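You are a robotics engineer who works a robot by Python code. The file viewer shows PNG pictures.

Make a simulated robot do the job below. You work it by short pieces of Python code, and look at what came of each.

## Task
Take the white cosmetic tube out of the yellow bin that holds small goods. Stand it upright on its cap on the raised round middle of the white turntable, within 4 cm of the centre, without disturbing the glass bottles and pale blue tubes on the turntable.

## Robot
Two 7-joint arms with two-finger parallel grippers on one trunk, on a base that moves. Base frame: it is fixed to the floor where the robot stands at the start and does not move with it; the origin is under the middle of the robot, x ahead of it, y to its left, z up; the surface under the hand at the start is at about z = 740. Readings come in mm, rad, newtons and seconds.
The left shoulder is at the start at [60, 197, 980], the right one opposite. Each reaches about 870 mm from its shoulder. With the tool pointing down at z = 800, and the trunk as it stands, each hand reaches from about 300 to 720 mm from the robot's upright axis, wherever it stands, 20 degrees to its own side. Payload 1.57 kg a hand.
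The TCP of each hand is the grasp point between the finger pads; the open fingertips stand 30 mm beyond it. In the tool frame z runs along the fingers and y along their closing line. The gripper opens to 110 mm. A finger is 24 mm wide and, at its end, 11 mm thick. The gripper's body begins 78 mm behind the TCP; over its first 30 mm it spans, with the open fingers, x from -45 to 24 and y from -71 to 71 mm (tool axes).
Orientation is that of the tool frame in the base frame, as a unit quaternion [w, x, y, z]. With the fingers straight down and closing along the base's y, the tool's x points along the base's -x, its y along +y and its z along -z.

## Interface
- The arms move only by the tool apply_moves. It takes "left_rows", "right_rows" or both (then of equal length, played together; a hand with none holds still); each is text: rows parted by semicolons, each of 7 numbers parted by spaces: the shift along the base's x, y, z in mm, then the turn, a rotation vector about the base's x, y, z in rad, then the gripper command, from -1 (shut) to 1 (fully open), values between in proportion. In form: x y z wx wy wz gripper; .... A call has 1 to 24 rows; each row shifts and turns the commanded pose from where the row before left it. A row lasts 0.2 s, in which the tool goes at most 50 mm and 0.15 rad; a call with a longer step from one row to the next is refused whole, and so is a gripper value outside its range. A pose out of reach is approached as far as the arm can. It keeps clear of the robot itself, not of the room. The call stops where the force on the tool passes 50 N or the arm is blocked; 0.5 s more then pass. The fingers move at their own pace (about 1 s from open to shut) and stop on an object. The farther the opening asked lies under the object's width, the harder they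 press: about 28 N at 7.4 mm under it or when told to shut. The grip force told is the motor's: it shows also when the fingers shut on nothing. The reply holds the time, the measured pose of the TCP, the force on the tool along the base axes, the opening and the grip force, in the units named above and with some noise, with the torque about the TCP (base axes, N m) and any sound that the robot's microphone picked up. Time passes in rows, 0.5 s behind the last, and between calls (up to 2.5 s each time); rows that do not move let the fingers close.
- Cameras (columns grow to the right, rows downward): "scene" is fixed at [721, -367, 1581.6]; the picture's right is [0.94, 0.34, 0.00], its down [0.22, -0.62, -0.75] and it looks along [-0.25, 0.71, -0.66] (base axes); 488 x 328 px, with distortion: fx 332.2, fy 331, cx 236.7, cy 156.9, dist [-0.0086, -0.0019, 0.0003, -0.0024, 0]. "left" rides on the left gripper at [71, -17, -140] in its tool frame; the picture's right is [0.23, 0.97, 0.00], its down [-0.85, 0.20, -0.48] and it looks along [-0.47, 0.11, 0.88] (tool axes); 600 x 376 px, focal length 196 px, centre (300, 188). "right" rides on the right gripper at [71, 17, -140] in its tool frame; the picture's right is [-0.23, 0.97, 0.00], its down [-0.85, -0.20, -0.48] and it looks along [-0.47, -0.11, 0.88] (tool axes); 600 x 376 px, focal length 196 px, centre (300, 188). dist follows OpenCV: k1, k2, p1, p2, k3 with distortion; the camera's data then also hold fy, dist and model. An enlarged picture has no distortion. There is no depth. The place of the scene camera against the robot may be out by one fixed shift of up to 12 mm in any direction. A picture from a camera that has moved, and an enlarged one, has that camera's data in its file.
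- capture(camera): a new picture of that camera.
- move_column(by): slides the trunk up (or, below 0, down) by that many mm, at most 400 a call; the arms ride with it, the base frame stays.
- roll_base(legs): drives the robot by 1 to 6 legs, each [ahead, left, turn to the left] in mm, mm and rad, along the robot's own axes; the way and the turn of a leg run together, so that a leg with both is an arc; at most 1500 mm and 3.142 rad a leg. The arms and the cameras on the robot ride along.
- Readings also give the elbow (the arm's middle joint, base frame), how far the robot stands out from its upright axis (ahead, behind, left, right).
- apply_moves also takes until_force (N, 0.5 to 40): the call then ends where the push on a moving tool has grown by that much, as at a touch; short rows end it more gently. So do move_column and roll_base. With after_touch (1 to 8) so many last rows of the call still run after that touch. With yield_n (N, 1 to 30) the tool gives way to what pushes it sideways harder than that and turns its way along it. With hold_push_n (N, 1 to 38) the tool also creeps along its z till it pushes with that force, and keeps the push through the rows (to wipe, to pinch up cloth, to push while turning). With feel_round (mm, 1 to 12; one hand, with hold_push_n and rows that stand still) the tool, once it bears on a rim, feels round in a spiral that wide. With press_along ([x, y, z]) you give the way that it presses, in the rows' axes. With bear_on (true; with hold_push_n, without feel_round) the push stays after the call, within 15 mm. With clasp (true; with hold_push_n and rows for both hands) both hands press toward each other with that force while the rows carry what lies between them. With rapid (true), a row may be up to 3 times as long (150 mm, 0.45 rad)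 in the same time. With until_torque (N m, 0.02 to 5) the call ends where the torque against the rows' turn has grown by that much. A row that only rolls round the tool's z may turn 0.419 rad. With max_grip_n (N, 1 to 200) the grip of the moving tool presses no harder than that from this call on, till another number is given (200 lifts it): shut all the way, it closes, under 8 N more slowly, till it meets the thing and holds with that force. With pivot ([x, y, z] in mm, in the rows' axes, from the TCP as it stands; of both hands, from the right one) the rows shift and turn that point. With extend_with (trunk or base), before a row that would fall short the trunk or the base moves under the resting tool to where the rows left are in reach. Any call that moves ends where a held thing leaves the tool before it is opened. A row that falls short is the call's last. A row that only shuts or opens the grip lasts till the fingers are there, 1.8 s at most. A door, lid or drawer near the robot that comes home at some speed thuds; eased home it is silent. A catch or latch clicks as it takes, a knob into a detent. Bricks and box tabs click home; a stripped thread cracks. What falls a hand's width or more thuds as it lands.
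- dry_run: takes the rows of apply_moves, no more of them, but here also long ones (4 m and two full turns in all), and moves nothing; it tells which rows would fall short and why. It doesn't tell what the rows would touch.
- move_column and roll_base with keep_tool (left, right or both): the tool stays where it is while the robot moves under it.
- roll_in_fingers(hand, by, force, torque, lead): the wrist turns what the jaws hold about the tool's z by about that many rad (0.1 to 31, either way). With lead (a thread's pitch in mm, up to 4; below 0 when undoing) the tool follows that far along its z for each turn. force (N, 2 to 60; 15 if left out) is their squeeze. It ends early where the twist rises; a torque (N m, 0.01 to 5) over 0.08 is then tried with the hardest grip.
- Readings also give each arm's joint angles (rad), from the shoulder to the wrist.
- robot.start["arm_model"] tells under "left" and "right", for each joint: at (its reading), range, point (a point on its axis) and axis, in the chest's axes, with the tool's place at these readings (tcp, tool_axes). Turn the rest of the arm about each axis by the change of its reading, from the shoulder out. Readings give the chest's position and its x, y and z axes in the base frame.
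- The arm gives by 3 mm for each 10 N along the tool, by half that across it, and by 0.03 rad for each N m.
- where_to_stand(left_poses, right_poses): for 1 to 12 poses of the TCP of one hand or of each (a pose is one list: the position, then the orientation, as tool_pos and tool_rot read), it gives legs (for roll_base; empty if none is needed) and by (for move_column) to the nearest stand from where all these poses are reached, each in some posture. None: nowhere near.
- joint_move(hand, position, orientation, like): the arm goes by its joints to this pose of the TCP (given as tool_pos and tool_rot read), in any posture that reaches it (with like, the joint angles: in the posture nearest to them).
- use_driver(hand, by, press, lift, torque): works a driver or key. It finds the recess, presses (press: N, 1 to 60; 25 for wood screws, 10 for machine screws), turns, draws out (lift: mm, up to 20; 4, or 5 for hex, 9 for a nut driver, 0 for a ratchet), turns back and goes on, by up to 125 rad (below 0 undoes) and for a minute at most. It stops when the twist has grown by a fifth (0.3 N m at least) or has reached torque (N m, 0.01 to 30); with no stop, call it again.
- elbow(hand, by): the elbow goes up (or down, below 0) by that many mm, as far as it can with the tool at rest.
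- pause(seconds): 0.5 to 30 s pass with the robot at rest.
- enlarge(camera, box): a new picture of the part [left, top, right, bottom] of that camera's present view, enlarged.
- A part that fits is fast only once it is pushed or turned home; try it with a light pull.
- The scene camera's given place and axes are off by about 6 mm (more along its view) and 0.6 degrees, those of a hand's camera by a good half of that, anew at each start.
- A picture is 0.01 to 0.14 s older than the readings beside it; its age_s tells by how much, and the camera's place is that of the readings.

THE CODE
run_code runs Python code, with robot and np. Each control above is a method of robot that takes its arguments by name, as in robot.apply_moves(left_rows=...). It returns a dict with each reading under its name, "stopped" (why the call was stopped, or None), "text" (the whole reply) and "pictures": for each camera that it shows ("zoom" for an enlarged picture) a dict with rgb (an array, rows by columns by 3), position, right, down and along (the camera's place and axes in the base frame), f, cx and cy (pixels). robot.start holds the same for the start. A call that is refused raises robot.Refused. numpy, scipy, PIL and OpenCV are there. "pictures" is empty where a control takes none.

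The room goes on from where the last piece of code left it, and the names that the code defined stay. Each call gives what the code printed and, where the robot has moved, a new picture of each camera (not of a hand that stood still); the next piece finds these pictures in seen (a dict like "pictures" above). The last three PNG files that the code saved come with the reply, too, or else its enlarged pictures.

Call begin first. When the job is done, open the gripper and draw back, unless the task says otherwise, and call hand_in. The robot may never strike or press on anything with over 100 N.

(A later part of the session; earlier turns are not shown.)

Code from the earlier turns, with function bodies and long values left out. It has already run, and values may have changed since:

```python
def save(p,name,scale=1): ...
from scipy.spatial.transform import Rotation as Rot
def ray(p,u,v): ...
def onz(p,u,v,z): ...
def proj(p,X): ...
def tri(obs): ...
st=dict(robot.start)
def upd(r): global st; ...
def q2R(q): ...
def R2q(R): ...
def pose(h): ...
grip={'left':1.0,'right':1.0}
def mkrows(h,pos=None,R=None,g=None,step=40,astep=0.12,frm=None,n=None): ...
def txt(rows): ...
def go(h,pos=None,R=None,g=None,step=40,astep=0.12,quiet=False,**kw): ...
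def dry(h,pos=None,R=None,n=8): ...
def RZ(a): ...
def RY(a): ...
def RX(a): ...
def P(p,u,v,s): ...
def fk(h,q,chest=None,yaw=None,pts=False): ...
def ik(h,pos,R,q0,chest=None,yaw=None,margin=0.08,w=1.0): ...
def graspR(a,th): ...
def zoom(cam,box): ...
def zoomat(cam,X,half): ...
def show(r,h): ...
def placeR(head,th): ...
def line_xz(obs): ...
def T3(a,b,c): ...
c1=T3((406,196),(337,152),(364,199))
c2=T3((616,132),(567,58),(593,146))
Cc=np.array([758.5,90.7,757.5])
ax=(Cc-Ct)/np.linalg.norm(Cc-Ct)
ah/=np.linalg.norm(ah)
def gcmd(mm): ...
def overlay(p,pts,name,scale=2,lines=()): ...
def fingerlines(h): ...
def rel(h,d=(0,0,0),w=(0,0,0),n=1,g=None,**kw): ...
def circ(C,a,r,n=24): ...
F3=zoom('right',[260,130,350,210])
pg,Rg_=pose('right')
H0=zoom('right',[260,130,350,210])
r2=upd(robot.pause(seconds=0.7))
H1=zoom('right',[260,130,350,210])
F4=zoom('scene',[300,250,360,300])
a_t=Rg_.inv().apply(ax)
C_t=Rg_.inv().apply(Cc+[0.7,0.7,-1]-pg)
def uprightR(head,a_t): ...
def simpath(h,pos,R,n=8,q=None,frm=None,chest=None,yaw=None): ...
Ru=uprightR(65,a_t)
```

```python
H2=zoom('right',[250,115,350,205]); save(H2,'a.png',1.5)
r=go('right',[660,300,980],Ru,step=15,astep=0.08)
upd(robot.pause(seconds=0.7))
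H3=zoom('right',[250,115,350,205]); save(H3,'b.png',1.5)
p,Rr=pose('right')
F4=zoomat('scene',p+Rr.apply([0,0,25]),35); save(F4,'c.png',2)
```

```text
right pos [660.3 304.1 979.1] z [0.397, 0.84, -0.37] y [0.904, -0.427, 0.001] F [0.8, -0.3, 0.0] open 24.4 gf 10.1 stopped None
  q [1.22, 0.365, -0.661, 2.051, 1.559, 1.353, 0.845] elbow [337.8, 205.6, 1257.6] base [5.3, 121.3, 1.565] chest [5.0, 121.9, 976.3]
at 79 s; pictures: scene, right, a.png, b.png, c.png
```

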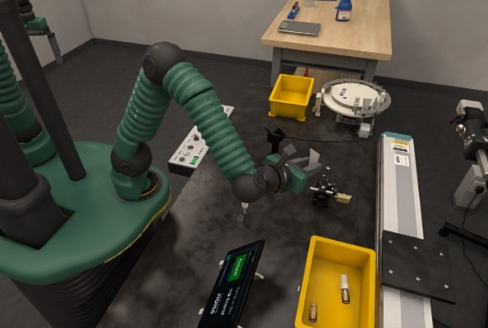

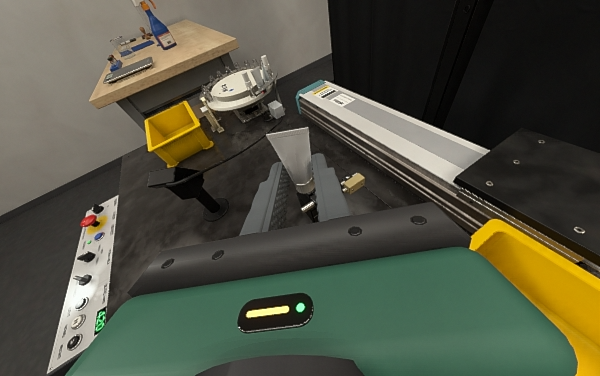

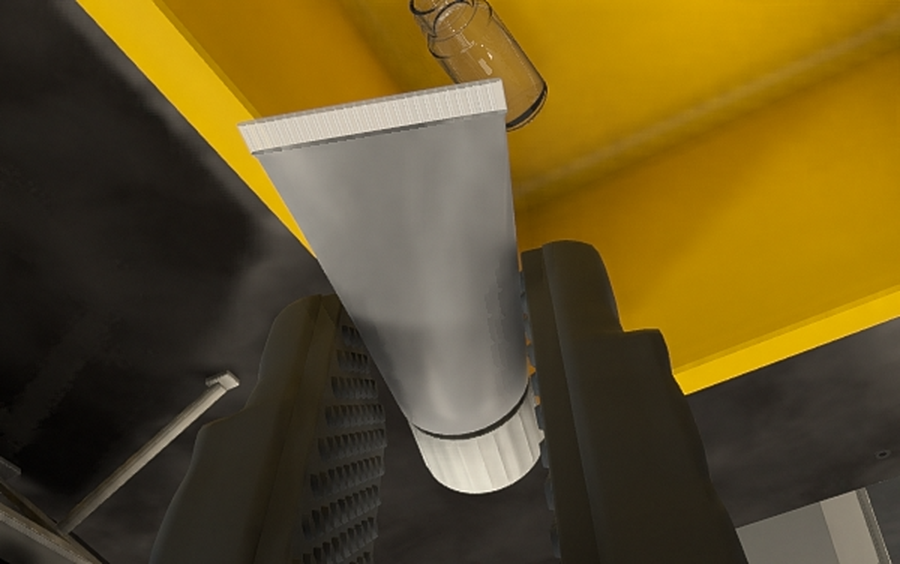

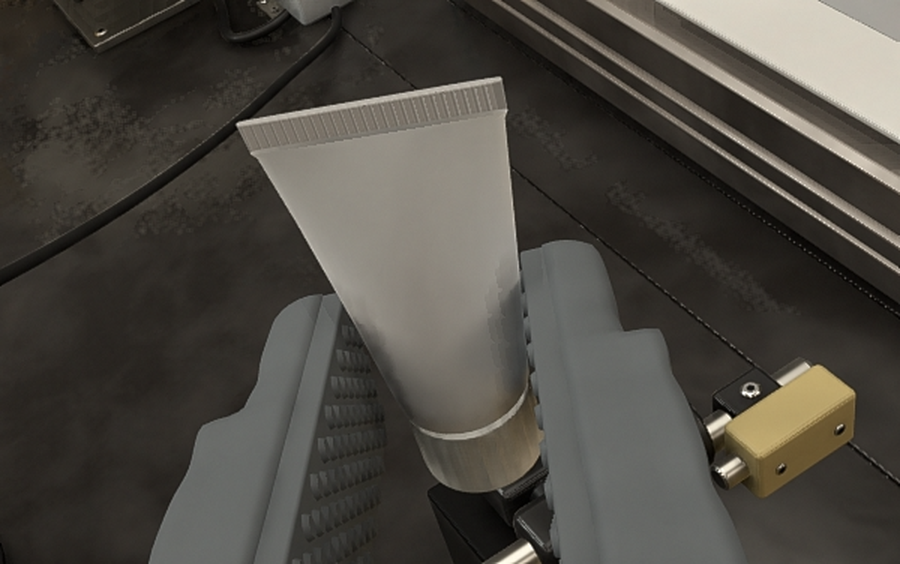

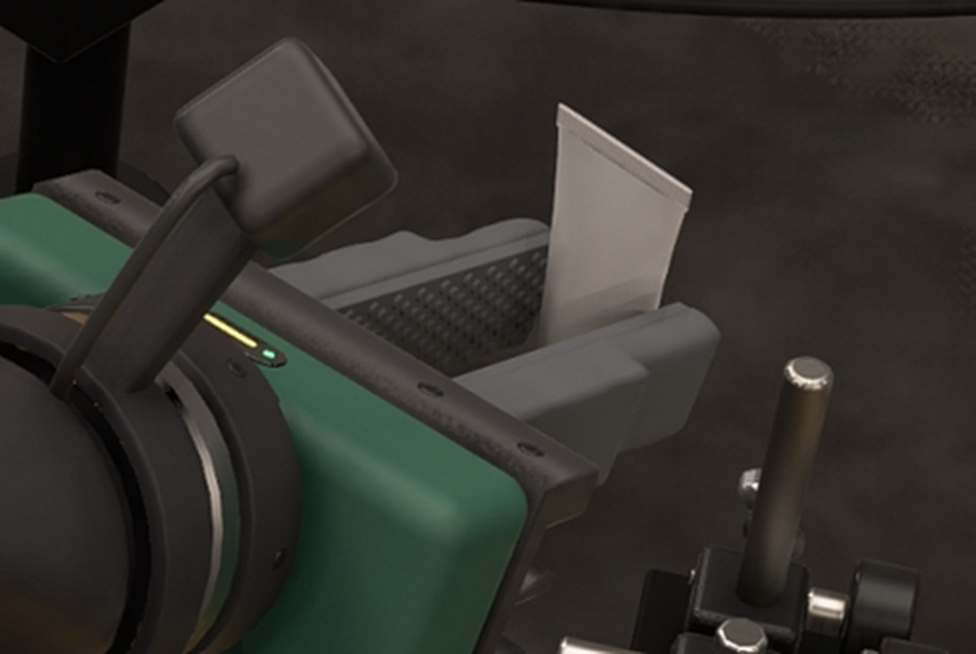

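```python
r=go('right',[660,330,1040],uprightR(55,a_t),step=15,astep=0.08)
r=upd(robot.roll_base(legs=[[0,150,0]])); show(r,'right')
upd(robot.pause(seconds=1))
if not r['stopped']:
    r=upd(robot.roll_base(legs=[[150,0,0]])); show(r,'right')
    upd(robot.pause(seconds=1))
save(robot.capture(camera='scene')['pictures']['scene'],'a.png',2)
save(robot.capture(camera='left')['pictures']['left'],'b.png',1.5)
```

```text
right pos [ 660.   325.5 1041.1] z [0.528, 0.764, -0.369] y [0.822, -0.57, -0.004] F [1.0, 0.4, -0.3] open 24.4 gf 10.1 stopped None
  q [1.066, 0.098, -0.654, 2.115, 1.546, 1.028, 1.061] elbow [262.7, 188.4, 1281.2] base [5.3, 121.3, 1.565] chest [4.6, 121.9, 976.3]
right pos [ 499.4  328.8 1045.1] z [0.535, 0.763, -0.363] y [0.819, -0.573, 0.002] F [-0.5, 0.0, -0.1] open 24.4 gf 10.5 stopped None
  q [1.065, 0.094, -0.654, 2.119, 1.552, 1.021, 1.059] elbow [108.0, 189.2, 1283.6] base [-148.9, 121.2, 1.57] chest [-154.5, 121.0, 975.7]
right pos [ 506.1  475.  1041. ] z [0.533, 0.762, -0.367] y [0.818, -0.575, -0.005] F [0.1, 0.1, 0.0] open 24.4 gf 10.1 stopped None
  q [1.065, 0.096, -0.654, 2.119, 1.553, 1.021, 1.058] elbow [106.5, 335.7, 1280.9] base [-151.5, 270.2, 1.567] chest [-149.3, 269.5, 975.4]
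at 86 s; pictures: scene, right, left, a.png, b.png
```

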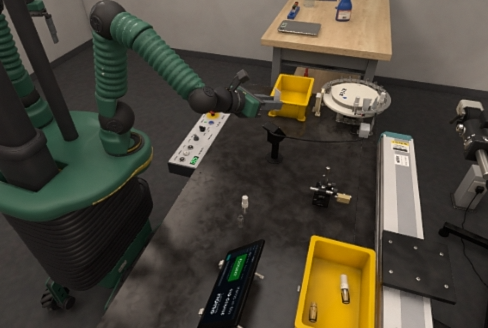

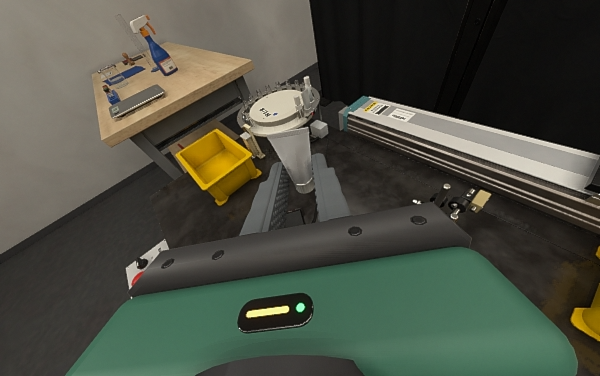

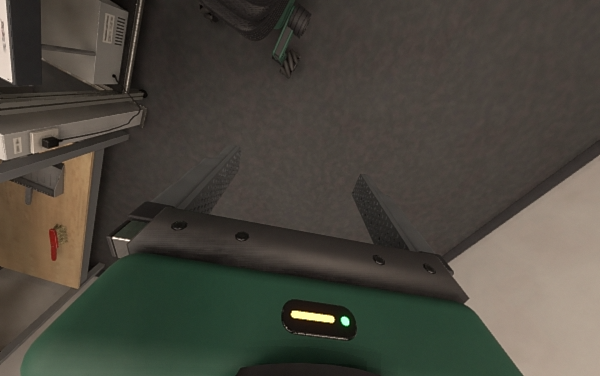

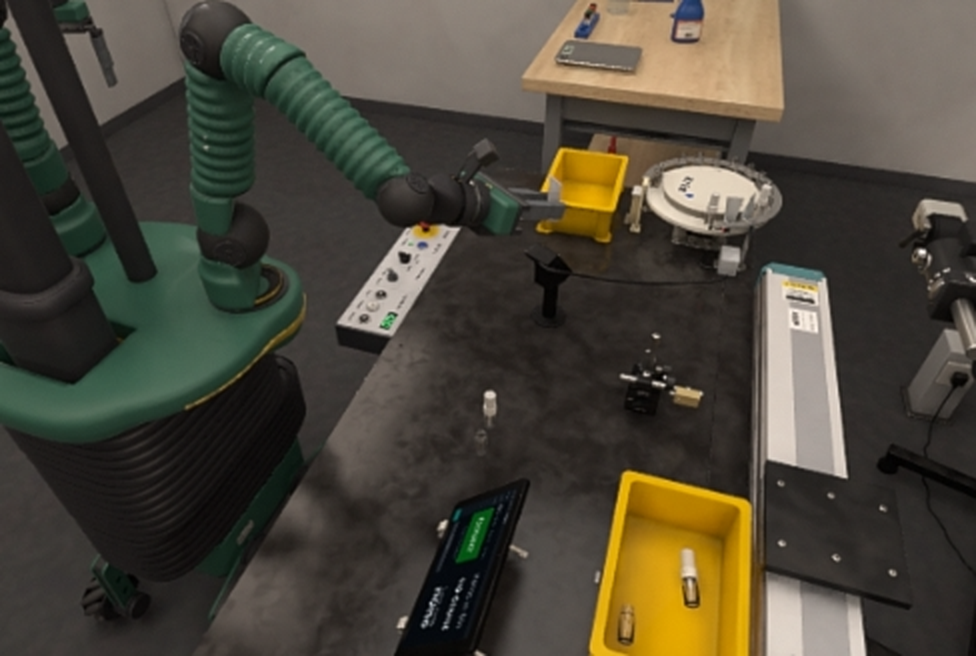

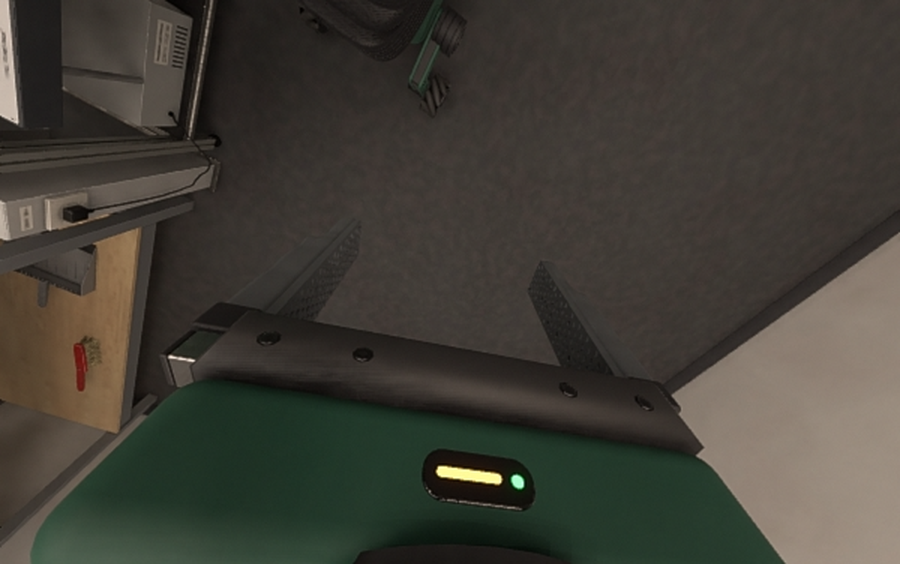

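```python
Lp=seen['left']; print('pillar',onz(*P(Lp,218,175,1.5),0),onz(*P(Lp,218,142,1.5),0),'panel',onz(*P(Lp,60,125,1.5),680),onz(*P(Lp,20,122,1.5),715))
U1=zoomat('right',[748,955,855],55); save(U1,'a.png',2)
r=upd(robot.roll_base(legs=[[420,0,0]])); show(r,'right')
upd(robot.pause(seconds=1.5)); show(r,'right')
U2=zoomat('right',[748,955,855],80); save(U2,'b.png',2)
```

```text
pillar [ 229.1  1184.88    0.  ] [ 256.13 1062.29    0.  ] panel [ 87.78 881.77 680.  ] [104.08 887.42 715.  ]
right pos [ 509.1  891.5 1041.4] z [0.534, 0.761, -0.369] y [0.817, -0.576, -0.004] F [0.2, 0.2, -0.4] open 24.4 gf 9.7 stopped None
  q [1.065, 0.096, -0.654, 2.119, 1.553, 1.021, 1.058] elbow [110.6, 753.6, 1282.6] base [-146.2, 688.5, 1.566] chest [-147.2, 688.6, 975.8]
right pos [ 509.8  889.3 1041.6] z [0.533, 0.762, -0.367] y [0.818, -0.575, -0.005] F [0.4, -0.3, -0.3] open 24.4 gf 9.8 stopped None
  q [1.065, 0.096, -0.654, 2.119, 1.553, 1.021, 1.058] elbow [110.6, 753.6, 1282.6] base [-146.2, 688.4, 1.566] chest [-147.5, 685.4, 975.6]
at 91 s; pictures: scene, right, left, a.png, b.png
```

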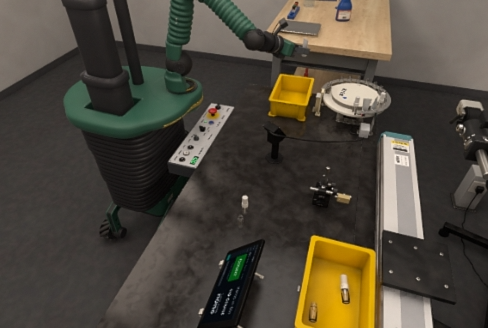

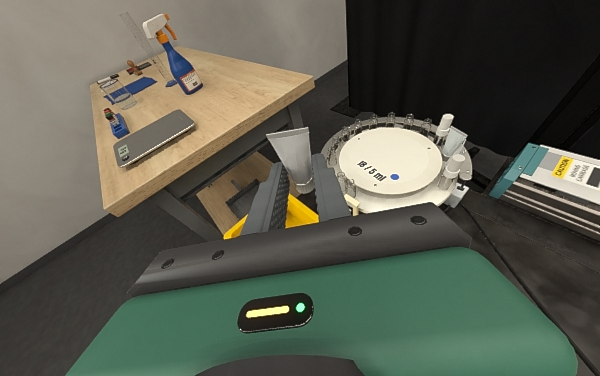

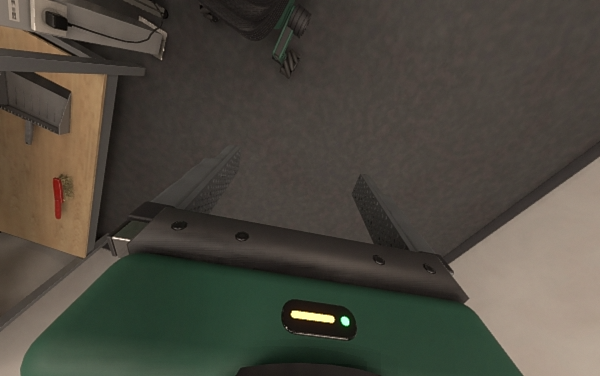

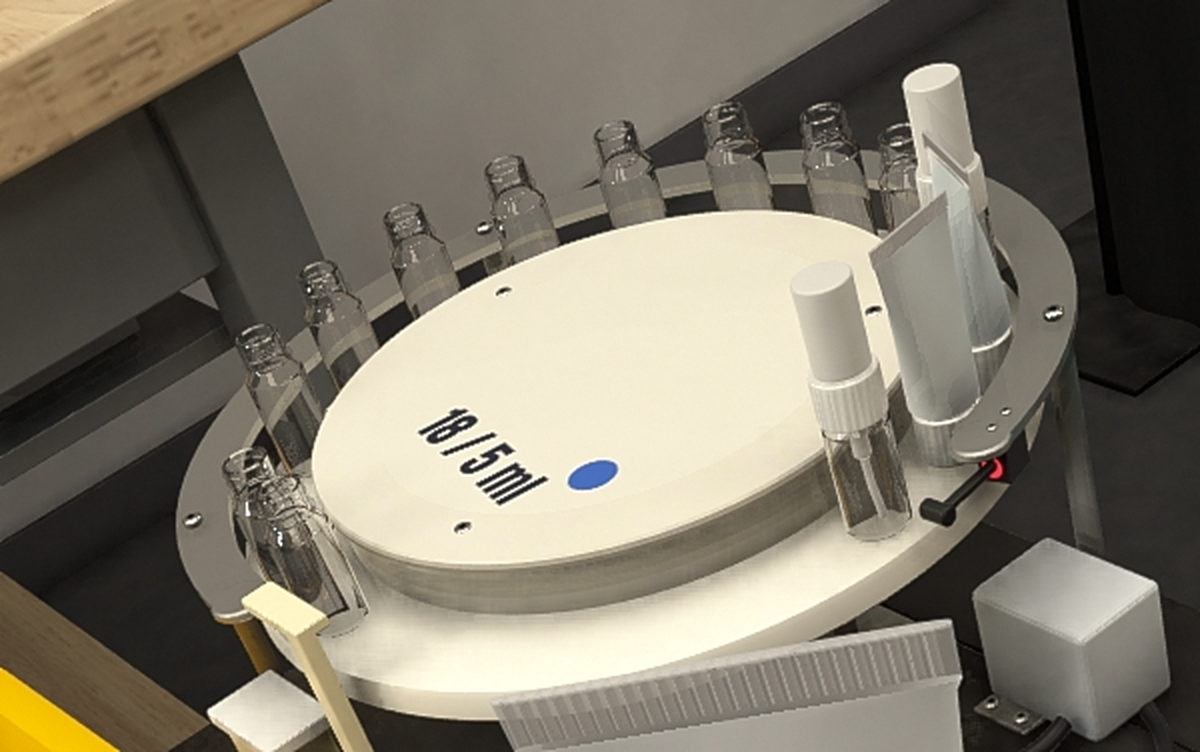

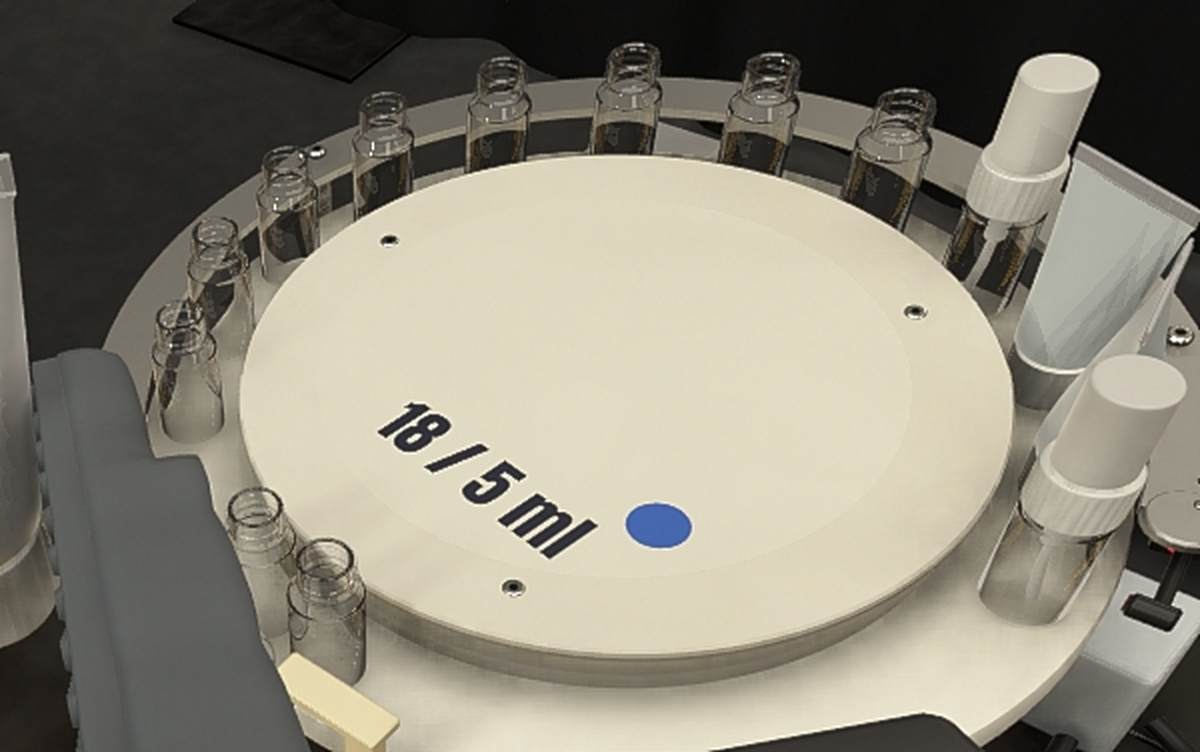

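```python
TU={'blue':[(592,475),(659,525)],'s1':[(462,527),(513,587)],'s2':[(873,310),(915,312)],'s3':[(503,291),(389,240)],'spray':[(820,278),(1138,384)],'bot1':[(283,495),(325,558)],'brk':[(285,608),(339,700)]}
for k,(a,b) in TU.items(): print(k,tri([P(U1,*a,2),P(U2,*b,2)]))
Ru=uprightR(42,a_t)
simpath('right',[690,900,990],Ru,n=4)
r=go('right',[690,900,990],Ru,step=15,astep=0.08)
upd(robot.pause(seconds=1)); show(r,'right')
U3=zoomat('right',[748,955,855],110); save(U3,'a.png',2)
p,Rr=pose('right')
F4=zoomat('scene',p+Rr.apply([0,0,25]),30); save(F4,'b.png',2)
H4=zoom('right',[250,115,350,205]); save(H4,'c.png',1.5)
```

```text
blue (array([714.64, 913.51, 852.59]), [0.5, 0.5])
s1 (array([676.94, 928.46, 851.92]), [0.6, 0.6])
s2 (array([817.85, 906.72, 852.91]), [0.5, 0.5])
s3 (array([ 766.58, 1040.79,  852.03]), [0.5, 0.5])
spray (array([761.46, 844.37, 904.39]), [0.6, 0.6])
bot1 (array([641.97, 958.71, 872.35]), [0.3, 0.3])
brk (array([621.03, 936.49, 855.15]), [0.7, 0.7])
[ 1.08  0.24 -0.63  2.01  1.66  1.01  1.06] 0.0 [ 150.  771. 1271.]
[ 1.1   0.37 -0.61  1.89  1.75  0.98  1.08] 0.0 [ 184.  787. 1255.]
[ 1.12  0.5  -0.59  1.75  1.82  0.95  1.11] 0.0 [ 216.  799. 1235.]
[ 1.15  0.62 -0.57  1.6   1.87  0.89  1.17] 0.0 [ 246.  809. 1211.]
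right pos [689.1 901.9 988.6] z [0.688, 0.624, -0.372] y [0.67, -0.743, -0.008] F [0.5, 0.3, 0.2] open 24.4 gf 10.3 stopped None
  q [1.147, 0.62, -0.572, 1.602, 1.869, 0.901, 1.18] elbow [242.6, 811.3, 1211.0] base [-146.2, 688.4, 1.566] chest [-146.5, 687.1, 976.7]
right pos [689.2 901.8 988.4] z [0.688, 0.624, -0.372] y [0.67, -0.743, -0.008] F [-0.1, 0.7, -0.3] open 24.4 gf 10.0 stopped None
  q [1.147, 0.62, -0.572, 1.6, 1.869, 0.901, 1.18] elbow [242.6, 811.3, 1211.0] base [-146.2, 688.4, 1.566] chest [-146.4, 687.1, 976.7]
at 95 s; pictures: scene, right, a.png, b.png, c.png
```

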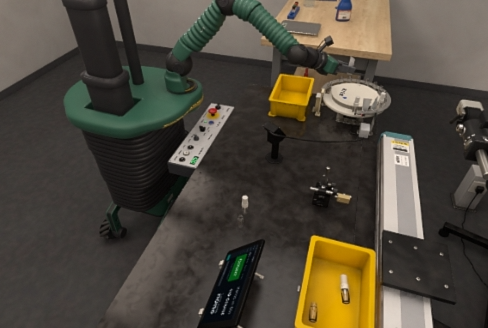

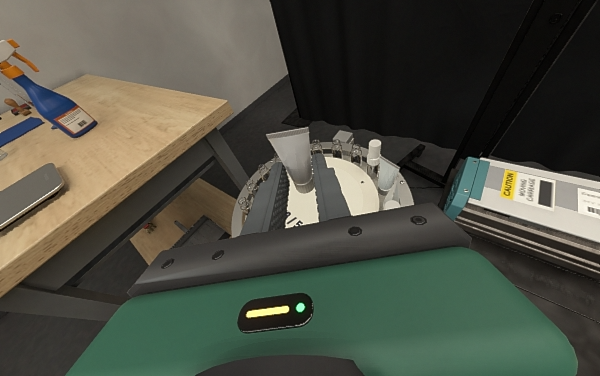

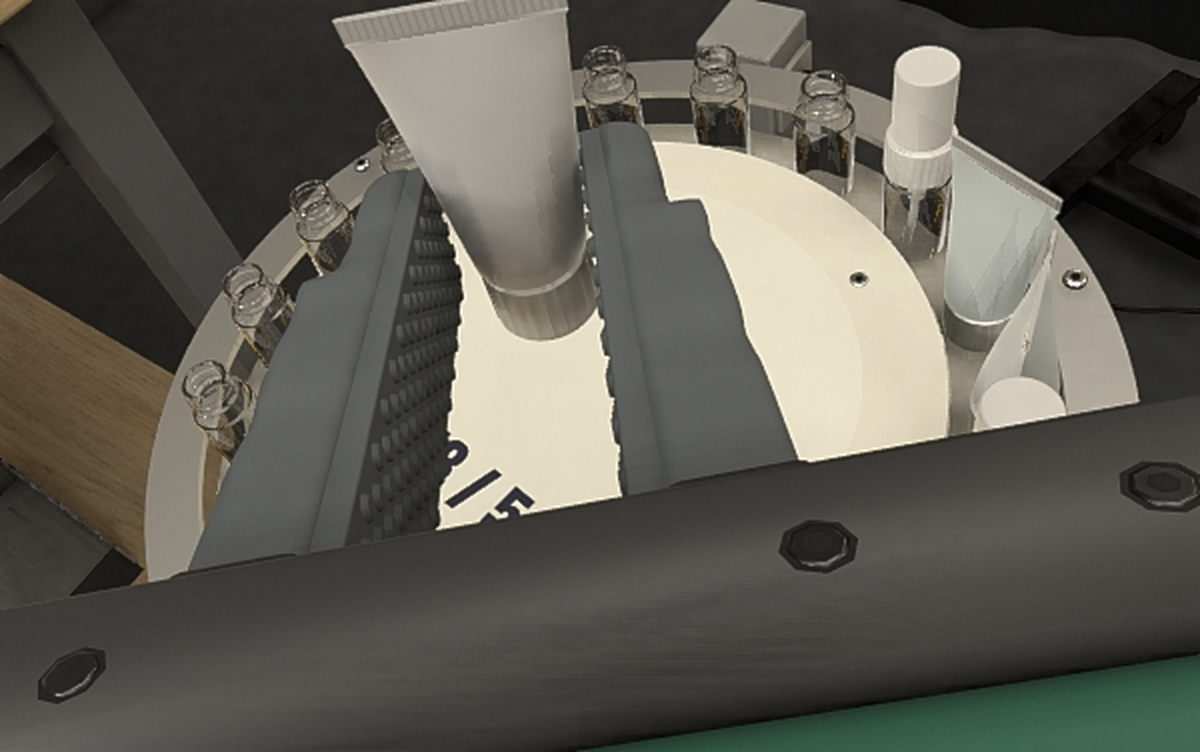

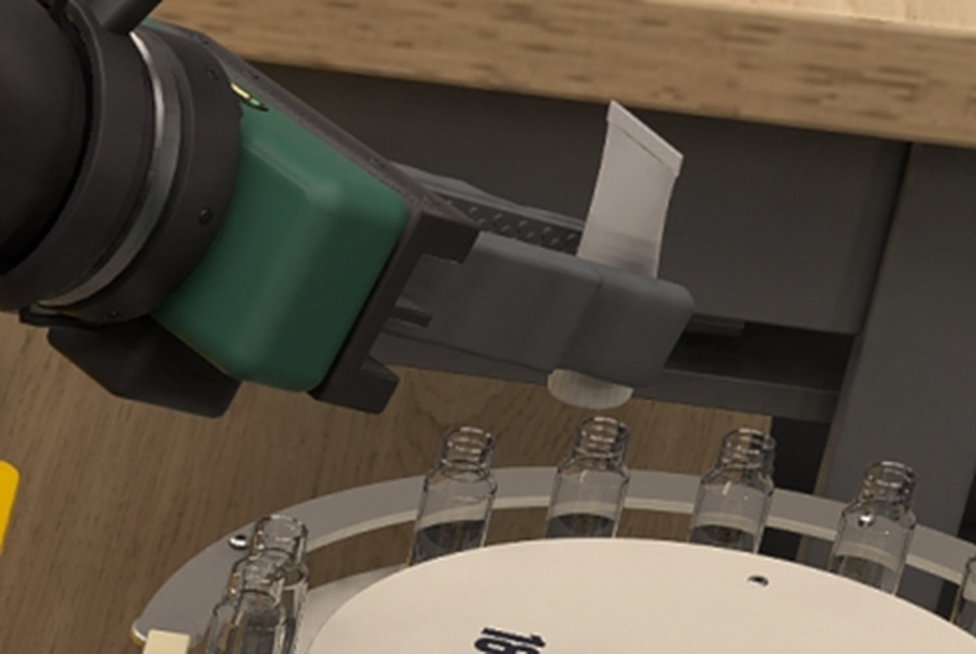

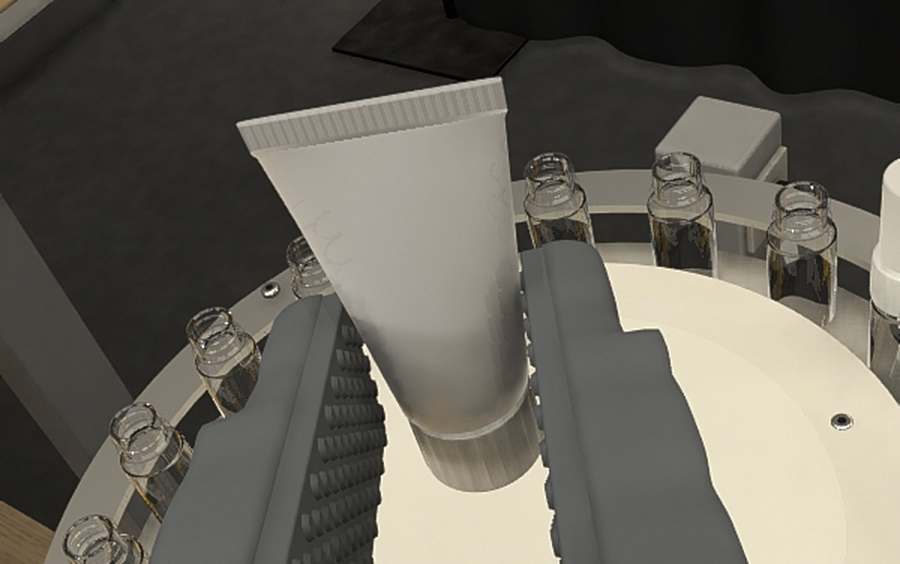

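```python
print('s2 again',tri([P(U2,915,312,2),P(U3,858,279,2)]))
p,Rr=pose('right')
C=p+Rr.apply(C_t); A_=Rr.apply(a_t); print('cap end',C,'axis',A_)
up=np.array([0,0,1.])
k1=p+Rr.apply(Rg_.inv().apply(c1[0]+[0.7,0.7,-1]-pg)); k2=p+Rr.apply(Rg_.inv().apply(c2[0]+[0.7,0.7,-1]-pg))
overlay(H4,[k1,k2],'a.png',1.5,circ(C,A_,9.8)+circ(C-14*A_,A_,9.8)+[(C,C+66.3*up)])
# scene: correct its aim with the crimp centre, then compare
u_obs=np.array([(647.5+.5)/2-.5,(128+.5)/2-.5]); F4c=dict(F4); d=u_obs-proj(F4,(k1+k2)/2); F4c['cx']=F4['cx']+d[0];F4c['cy']=F4['cy']+d[1]; print(d)
overlay(F4c,[k1,k2],'b.png',2,circ(C,up,9.8)+[(C,C+66.3*up)]+fingerlines('right'))
```

```text
s2 again (array([810.99, 905.27, 858.27]), [0.6, 0.6])
cap end [708.16 918.09 957.38] axis [-0.  0. -1.]
[ 61.3  -14.51]
at 95 s; pictures: a.png, b.png
```

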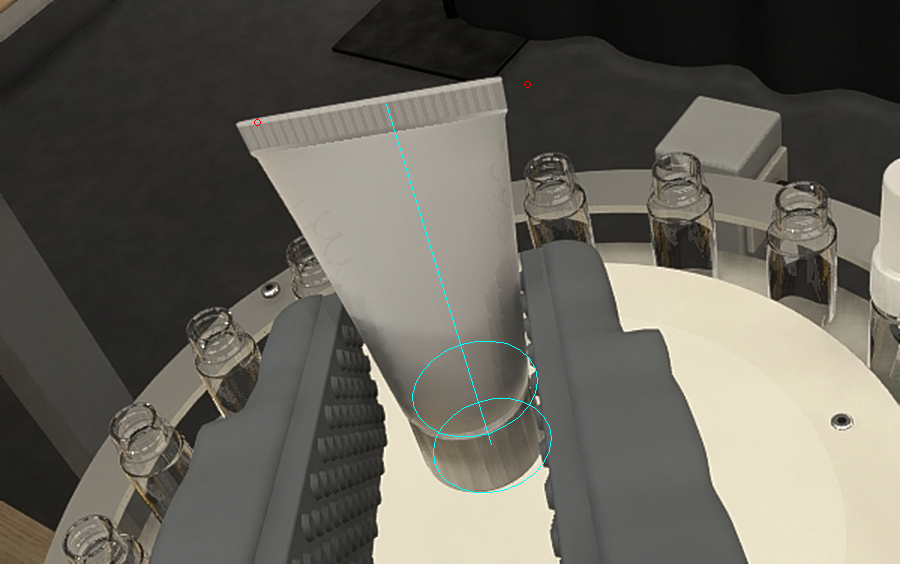

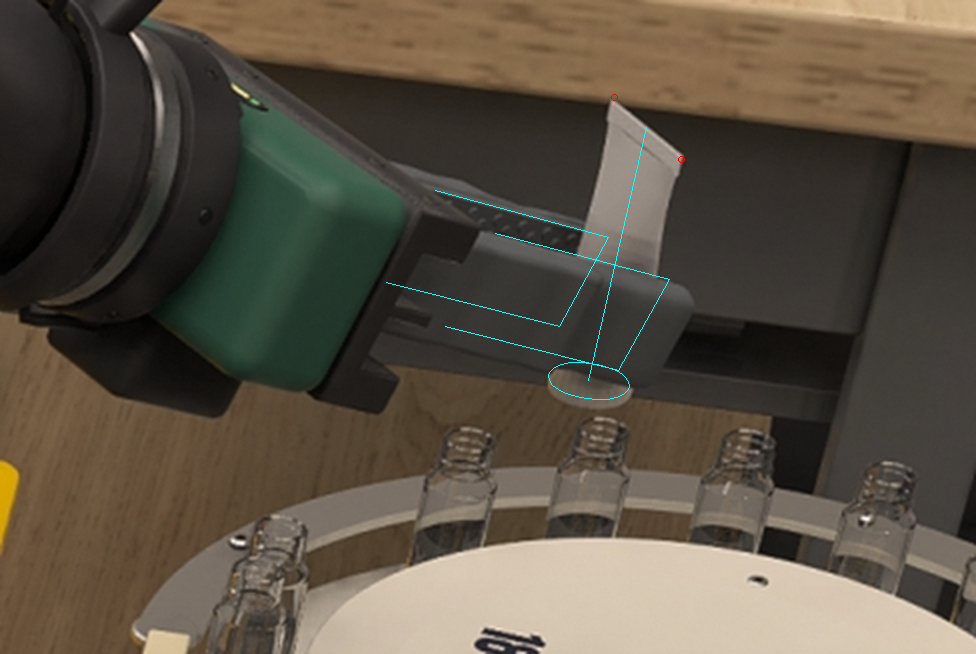

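```python
Ru=uprightR(39,a_t)
off=Ru.apply(C_t)
r=go('right',np.array([749,955,945])-off,Ru,step=12)
r=go('right',np.array([749,955,876])-off,Ru,step=6,until_force=4)
upd(robot.pause(seconds=0.8)); show(r,'right')
p,Rr=pose('right'); print('cap end',p+Rr.apply(C_t),'axis',Rr.apply(a_t))
U4=zoom('right',[190,80,450,243]); save(U4,'a.png',2)
F4=zoom('scene',[300,55,400,135]); save(F4,'b.png',2.4)
```

```text
right pos [730.3 939.1 976.7] z [0.728, 0.577, -0.371] y [0.622, -0.783, 0.002] F [-0.5, 1.1, -0.4] open 24.4 gf 10.9 stopped None
  q [1.114, 0.737, -0.538, 1.436, 1.929, 0.759, 1.243] elbow [265.9, 830.1, 1187.4] base [-146.2, 688.5, 1.566] chest [-146.2, 687.3, 976.7]
right pos [729.1 940.5 905.3] z [0.72, 0.587, -0.37] y [0.63, -0.776, -0.006] F [0.0, 0.5, 0.5] open 24.4 gf 10.3 stopped None
  q [1.127, 0.859, -0.513, 1.478, 2.119, 0.82, 1.044] elbow [287.8, 834.0, 1157.8] base [-146.2, 688.4, 1.566] chest [-146.2, 687.3, 977.2]
right pos [729.2 941.  906.2] z [0.718, 0.59, -0.369] y [0.632, -0.775, -0.007] F [0.0, 0.3, -0.2] open 24.4 gf 10.7 stopped None
  q [1.126, 0.86, -0.513, 1.477, 2.119, 0.819, 1.044] elbow [287.8, 834.0, 1157.8] base [-146.2, 688.4, 1.566] chest [-146.2, 687.3, 977.2]
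cap end [749.03 956.37 875.25] axis [-0.  0. -1.]
at 100 s; pictures: scene, right, a.png, b.png
```

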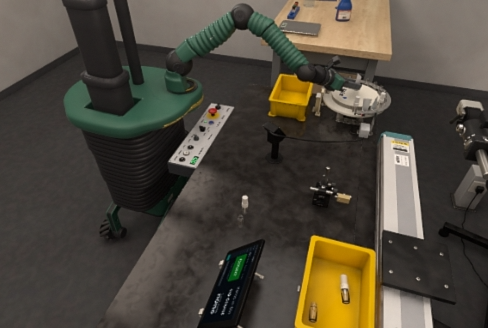

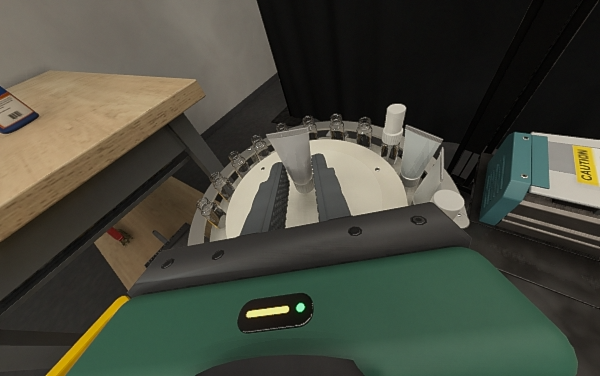

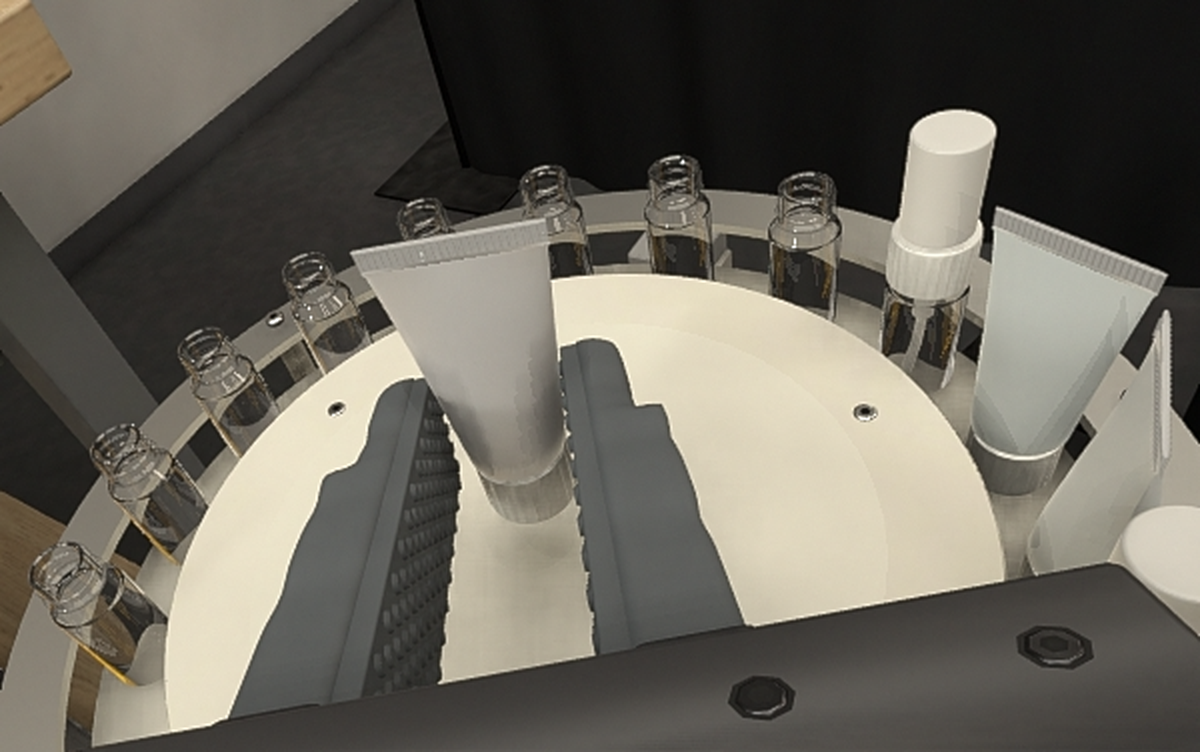

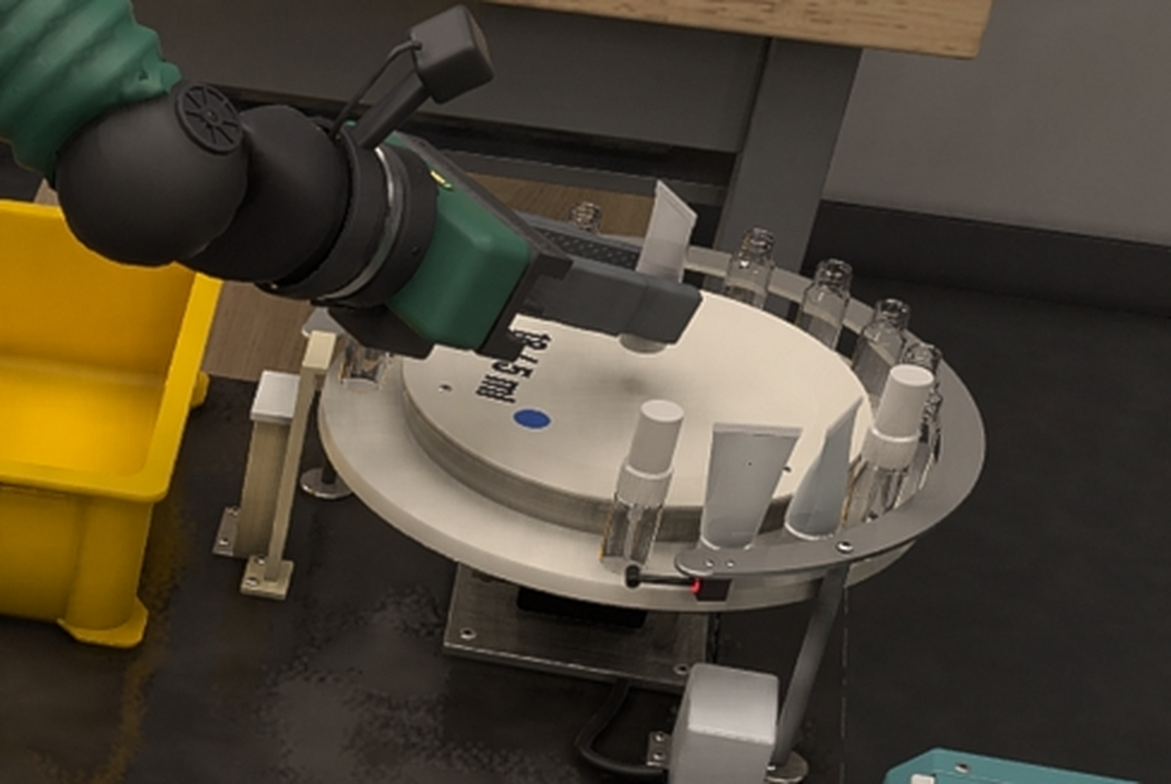

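```python
s2=tri([P(U2,915,312,2),P(U3,858,279,2),P(U4,864,411,2)]); s3=tri([P(U2,389,240,2),P(U4,336,408,2)]); print(s2,s3)
sp=tri([P(U2,1138,384,2),P(U3,1018,403,2),P(U4,1195,552,2)]); print(sp)
pf=p-[0,0,22]
for n,X in[('spray top',sp[0]),('spray mid',sp[0]-[0,0,25]),('bot1',[640,957,875]),('brk',[619,935,857]),('brk corner',[624,920,857]),('bin rim',[590,880,828]),('plate edge',[750-95*.777,957-95*.63,855])]:
    print(n,Rr.inv().apply(np.array(X)-pf))
for x in([-45,0,-78],[-45,0,-130],[-24,71,-78],[-24,-71,-78],[-12,0,30]): print(x,pf+Rr.apply(x))
```

```text
(array([810.85, 905.63, 857.52]), [1.0, 0.7, 1.3]) (array([ 757.66, 1033.65,  859.51]), [0.8, 0.8])
(array([758.09, 845.03, 905.98]), [1.1, 1.7, 1.4])
spray top [  6.65  92.47 -43.87]
spray mid [-16.58  92.63 -34.63]
bot1 [-30.75 -68.74 -51.25]
brk [-58.6  -64.86 -72.65]
brk corner [-60.59 -50.08 -77.9 ]
bin rim [-106.55  -40.4  -115.2 ]
plate edge [-52.54   0.63 -53.15]
[-45, 0, -78] [660.12 884.72 871.19]
[-45, 0, -130] [622.76 854.06 890.4 ]
[-24, 71, -78] [711.11 834.52 890.25]
[-24, -71, -78] [621.31 944.52 891.17]
[-12, 0, 30] [747.27 955.94 861.97]
at 100 s; pictures: none, as the robot has not moved
```

```python
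r=rel('right',(0,0,-10),n=5,until_force=2.5)
if not r['stopped']:
    r=rel('right',(0,0,-14.4),n=24,until_force=2.0)
r2=upd(robot.pause(seconds=0.8)); show(r2,'right'); print(st['right_torque'])
p,Rr=pose('right'); print('cap end',p+Rr.apply(C_t),'axis',Rr.apply(a_t))
H5=zoom('right',[250,115,350,205]); save(H5,'a.png',1.5)
F4=zoom('scene',[325,70,385,115]); save(F4,'b.png',2.4)
```

```text
right pos [728.5 938.9 896.6] z [0.718, 0.59, -0.369] y [0.632, -0.775, -0.007] F [-0.2, -0.6, -0.9] open 24.4 gf 10.2 stopped None
  q [1.131, 0.873, -0.508, 1.485, 2.142, 0.827, 1.016] elbow [290.9, 838.3, 1152.3] base [-146.2, 688.4, 1.566] chest [-146.3, 687.2, 977.2]
right pos [728.6 939.  885.3] z [0.718, 0.59, -0.369] y [0.632, -0.775, -0.007] F [0.2, 0.0, 0.5] open 24.4 gf 10.4 stopped stopped in row 24 (right hand): the force on the tool changed by as much as was asked; the commanded pose now lies on the row's line, as far along as the tool got
  q [1.136, 0.895, -0.499, 1.485, 2.168, 0.834, 0.988] elbow [291.9, 837.9, 1149.9] base [-146.2, 688.4, 1.566] chest [-146.4, 687.2, 977.2]
  !! stopped in row 24 (right hand): the force on the tool changed by as much as was asked; the commanded pose now lies on the row's line, as far along as the tool got
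right pos [728.8 938.6 885.3] z [0.718, 0.59, -0.369] y [0.632, -0.775, -0.007] F [-0.6, 0.4, 1.3] open 24.4 gf 10.3 stopped None
  q [1.136, 0.895, -0.499, 1.484, 2.166, 0.834, 0.99] elbow [292.6, 836.5, 1148.7] base [-146.2, 688.4, 1.566] chest [-146.4, 687.2, 977.2]
[0.01, -0.01, 0.03]
cap end [748.63 953.97 854.35] axis [-0.  0. -1.]
at 109 s; pictures: scene, right, a.png, b.png
```

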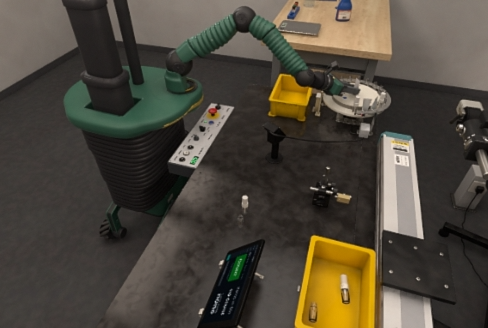

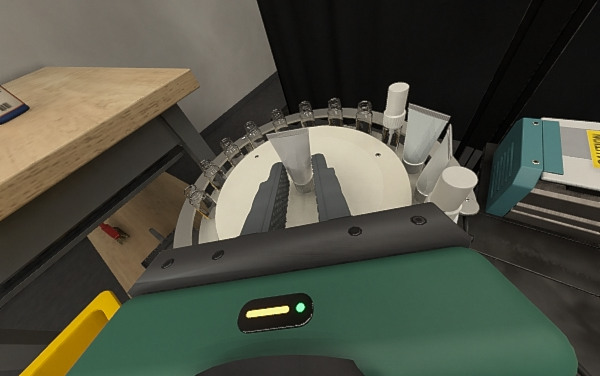

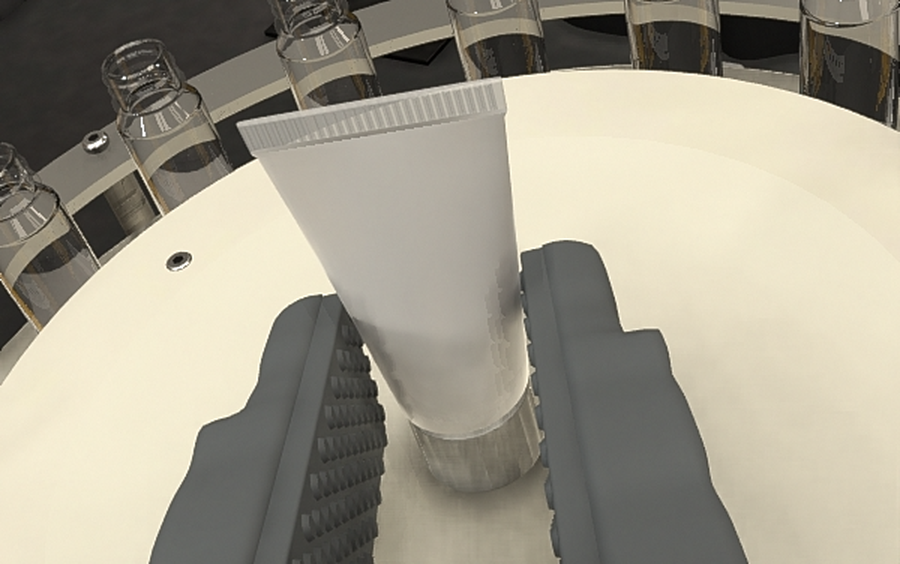

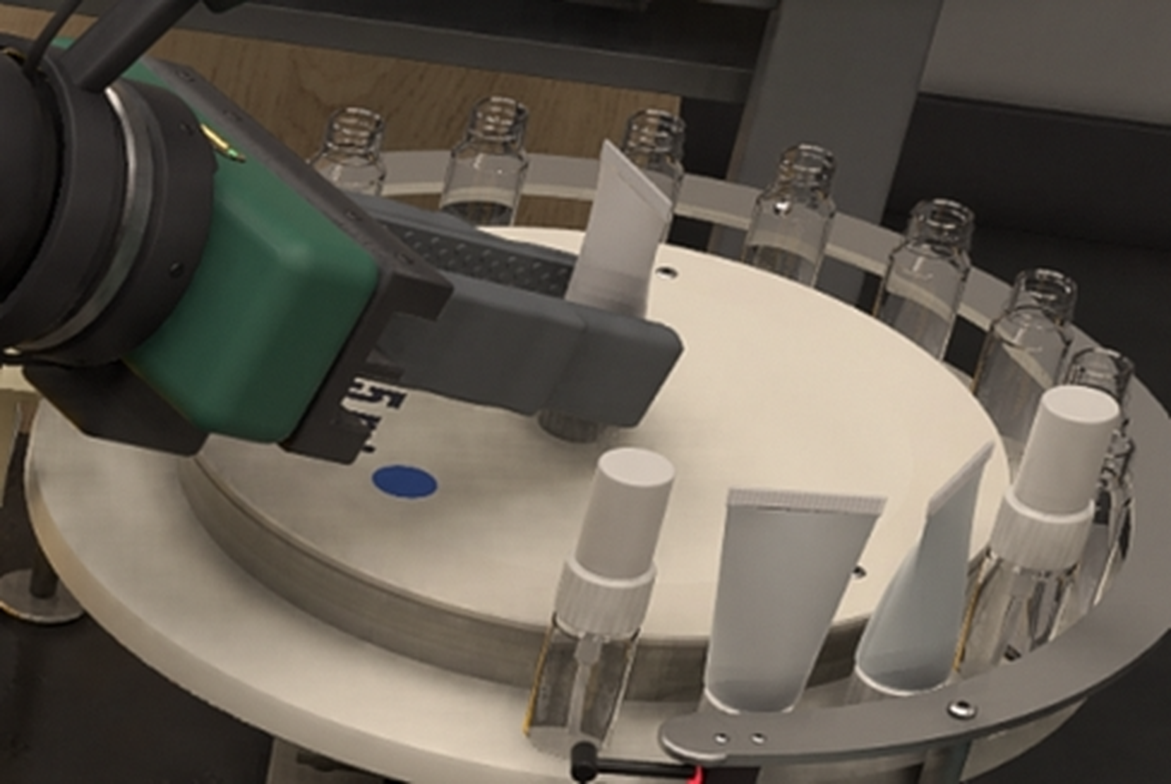

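```python
r=rel('right',(0,0,-2.4),n=8,until_force=2.0)
r2=upd(robot.pause(seconds=1.5)); show(r2,'right'); print(st['right_torque'])
p,Rr=pose('right'); print('cap end',p+Rr.apply(C_t))
H5=zoom('right',[250,115,350,205]); save(H5,'a.png',1.5)
```

```text
right pos [728.6 939.1 885.2] z [0.718, 0.59, -0.369] y [0.632, -0.775, -0.007] F [-1.4, -0.3, 1.1] open 24.4 gf 10.5 stopped stopped in row 4 (right hand): the force on the tool changed by as much as was asked; the commanded pose now lies on the row's line, as far along as the tool got
  q [1.136, 0.895, -0.497, 1.485, 2.168, 0.834, 0.988] elbow [294.0, 836.9, 1143.2] base [-146.2, 688.4, 1.566] chest [-146.5, 687.1, 977.2]
  !! stopped in row 4 (right hand): the force on the tool changed by as much as was asked; the commanded pose now lies on the row's line, as far along as the tool got
right pos [728.6 939.2 885.3] z [0.718, 0.59, -0.369] y [0.632, -0.775, -0.007] F [0.0, -0.7, 1.3] open 24.4 gf 10.0 stopped None
  q [1.136, 0.895, -0.497, 1.485, 2.168, 0.834, 0.988] elbow [294.0, 836.9, 1143.2] base [-146.2, 688.4, 1.566] chest [-146.4, 687.2, 977.2]
[-0.01, -0.02, 0.05]
cap end [748.43 954.57 854.35]
at 112 s; pictures: scene, a.png
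```

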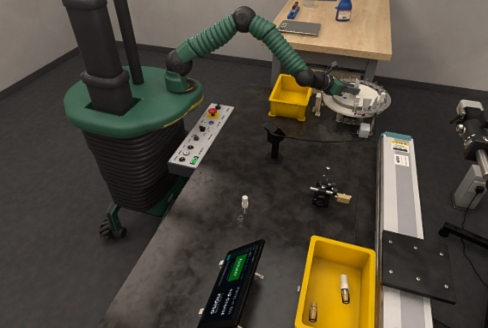

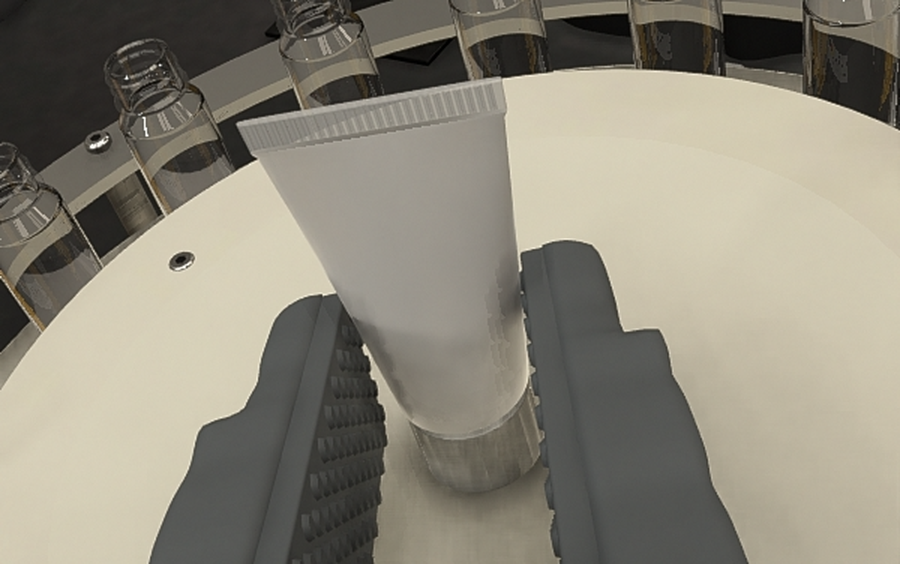

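```python
rows=[[0]*6+[gcmd(w)] for w in (20,20,24,24,28,28,32,36,40,46,46,46)]
grip['right']=gcmd(46)
r=upd(robot.apply_moves(right_rows=txt(rows))); show(r,'right')
r2=upd(robot.pause(seconds=1)); 
H6=zoom('right',[240,105,360,215]); save(H6,'a.png',1.5)
F4=zoom('scene',[325,70,385,115]); save(F4,'b.png',2.4)
```

```text
right pos [728.4 938.3 883.7] z [0.722, 0.587, -0.367] y [0.631, -0.776, -0.002] F [0.0, 0.7, -0.6] open 46.6 gf 0.1 stopped None
  q [1.138, 0.897, -0.496, 1.484, 2.169, 0.834, 0.983] elbow [295.0, 839.5, 1144.8] base [-146.2, 688.4, 1.566] chest [-146.2, 687.3, 977.2]
at 116 s; pictures: scene, right, a.png, b.png
```

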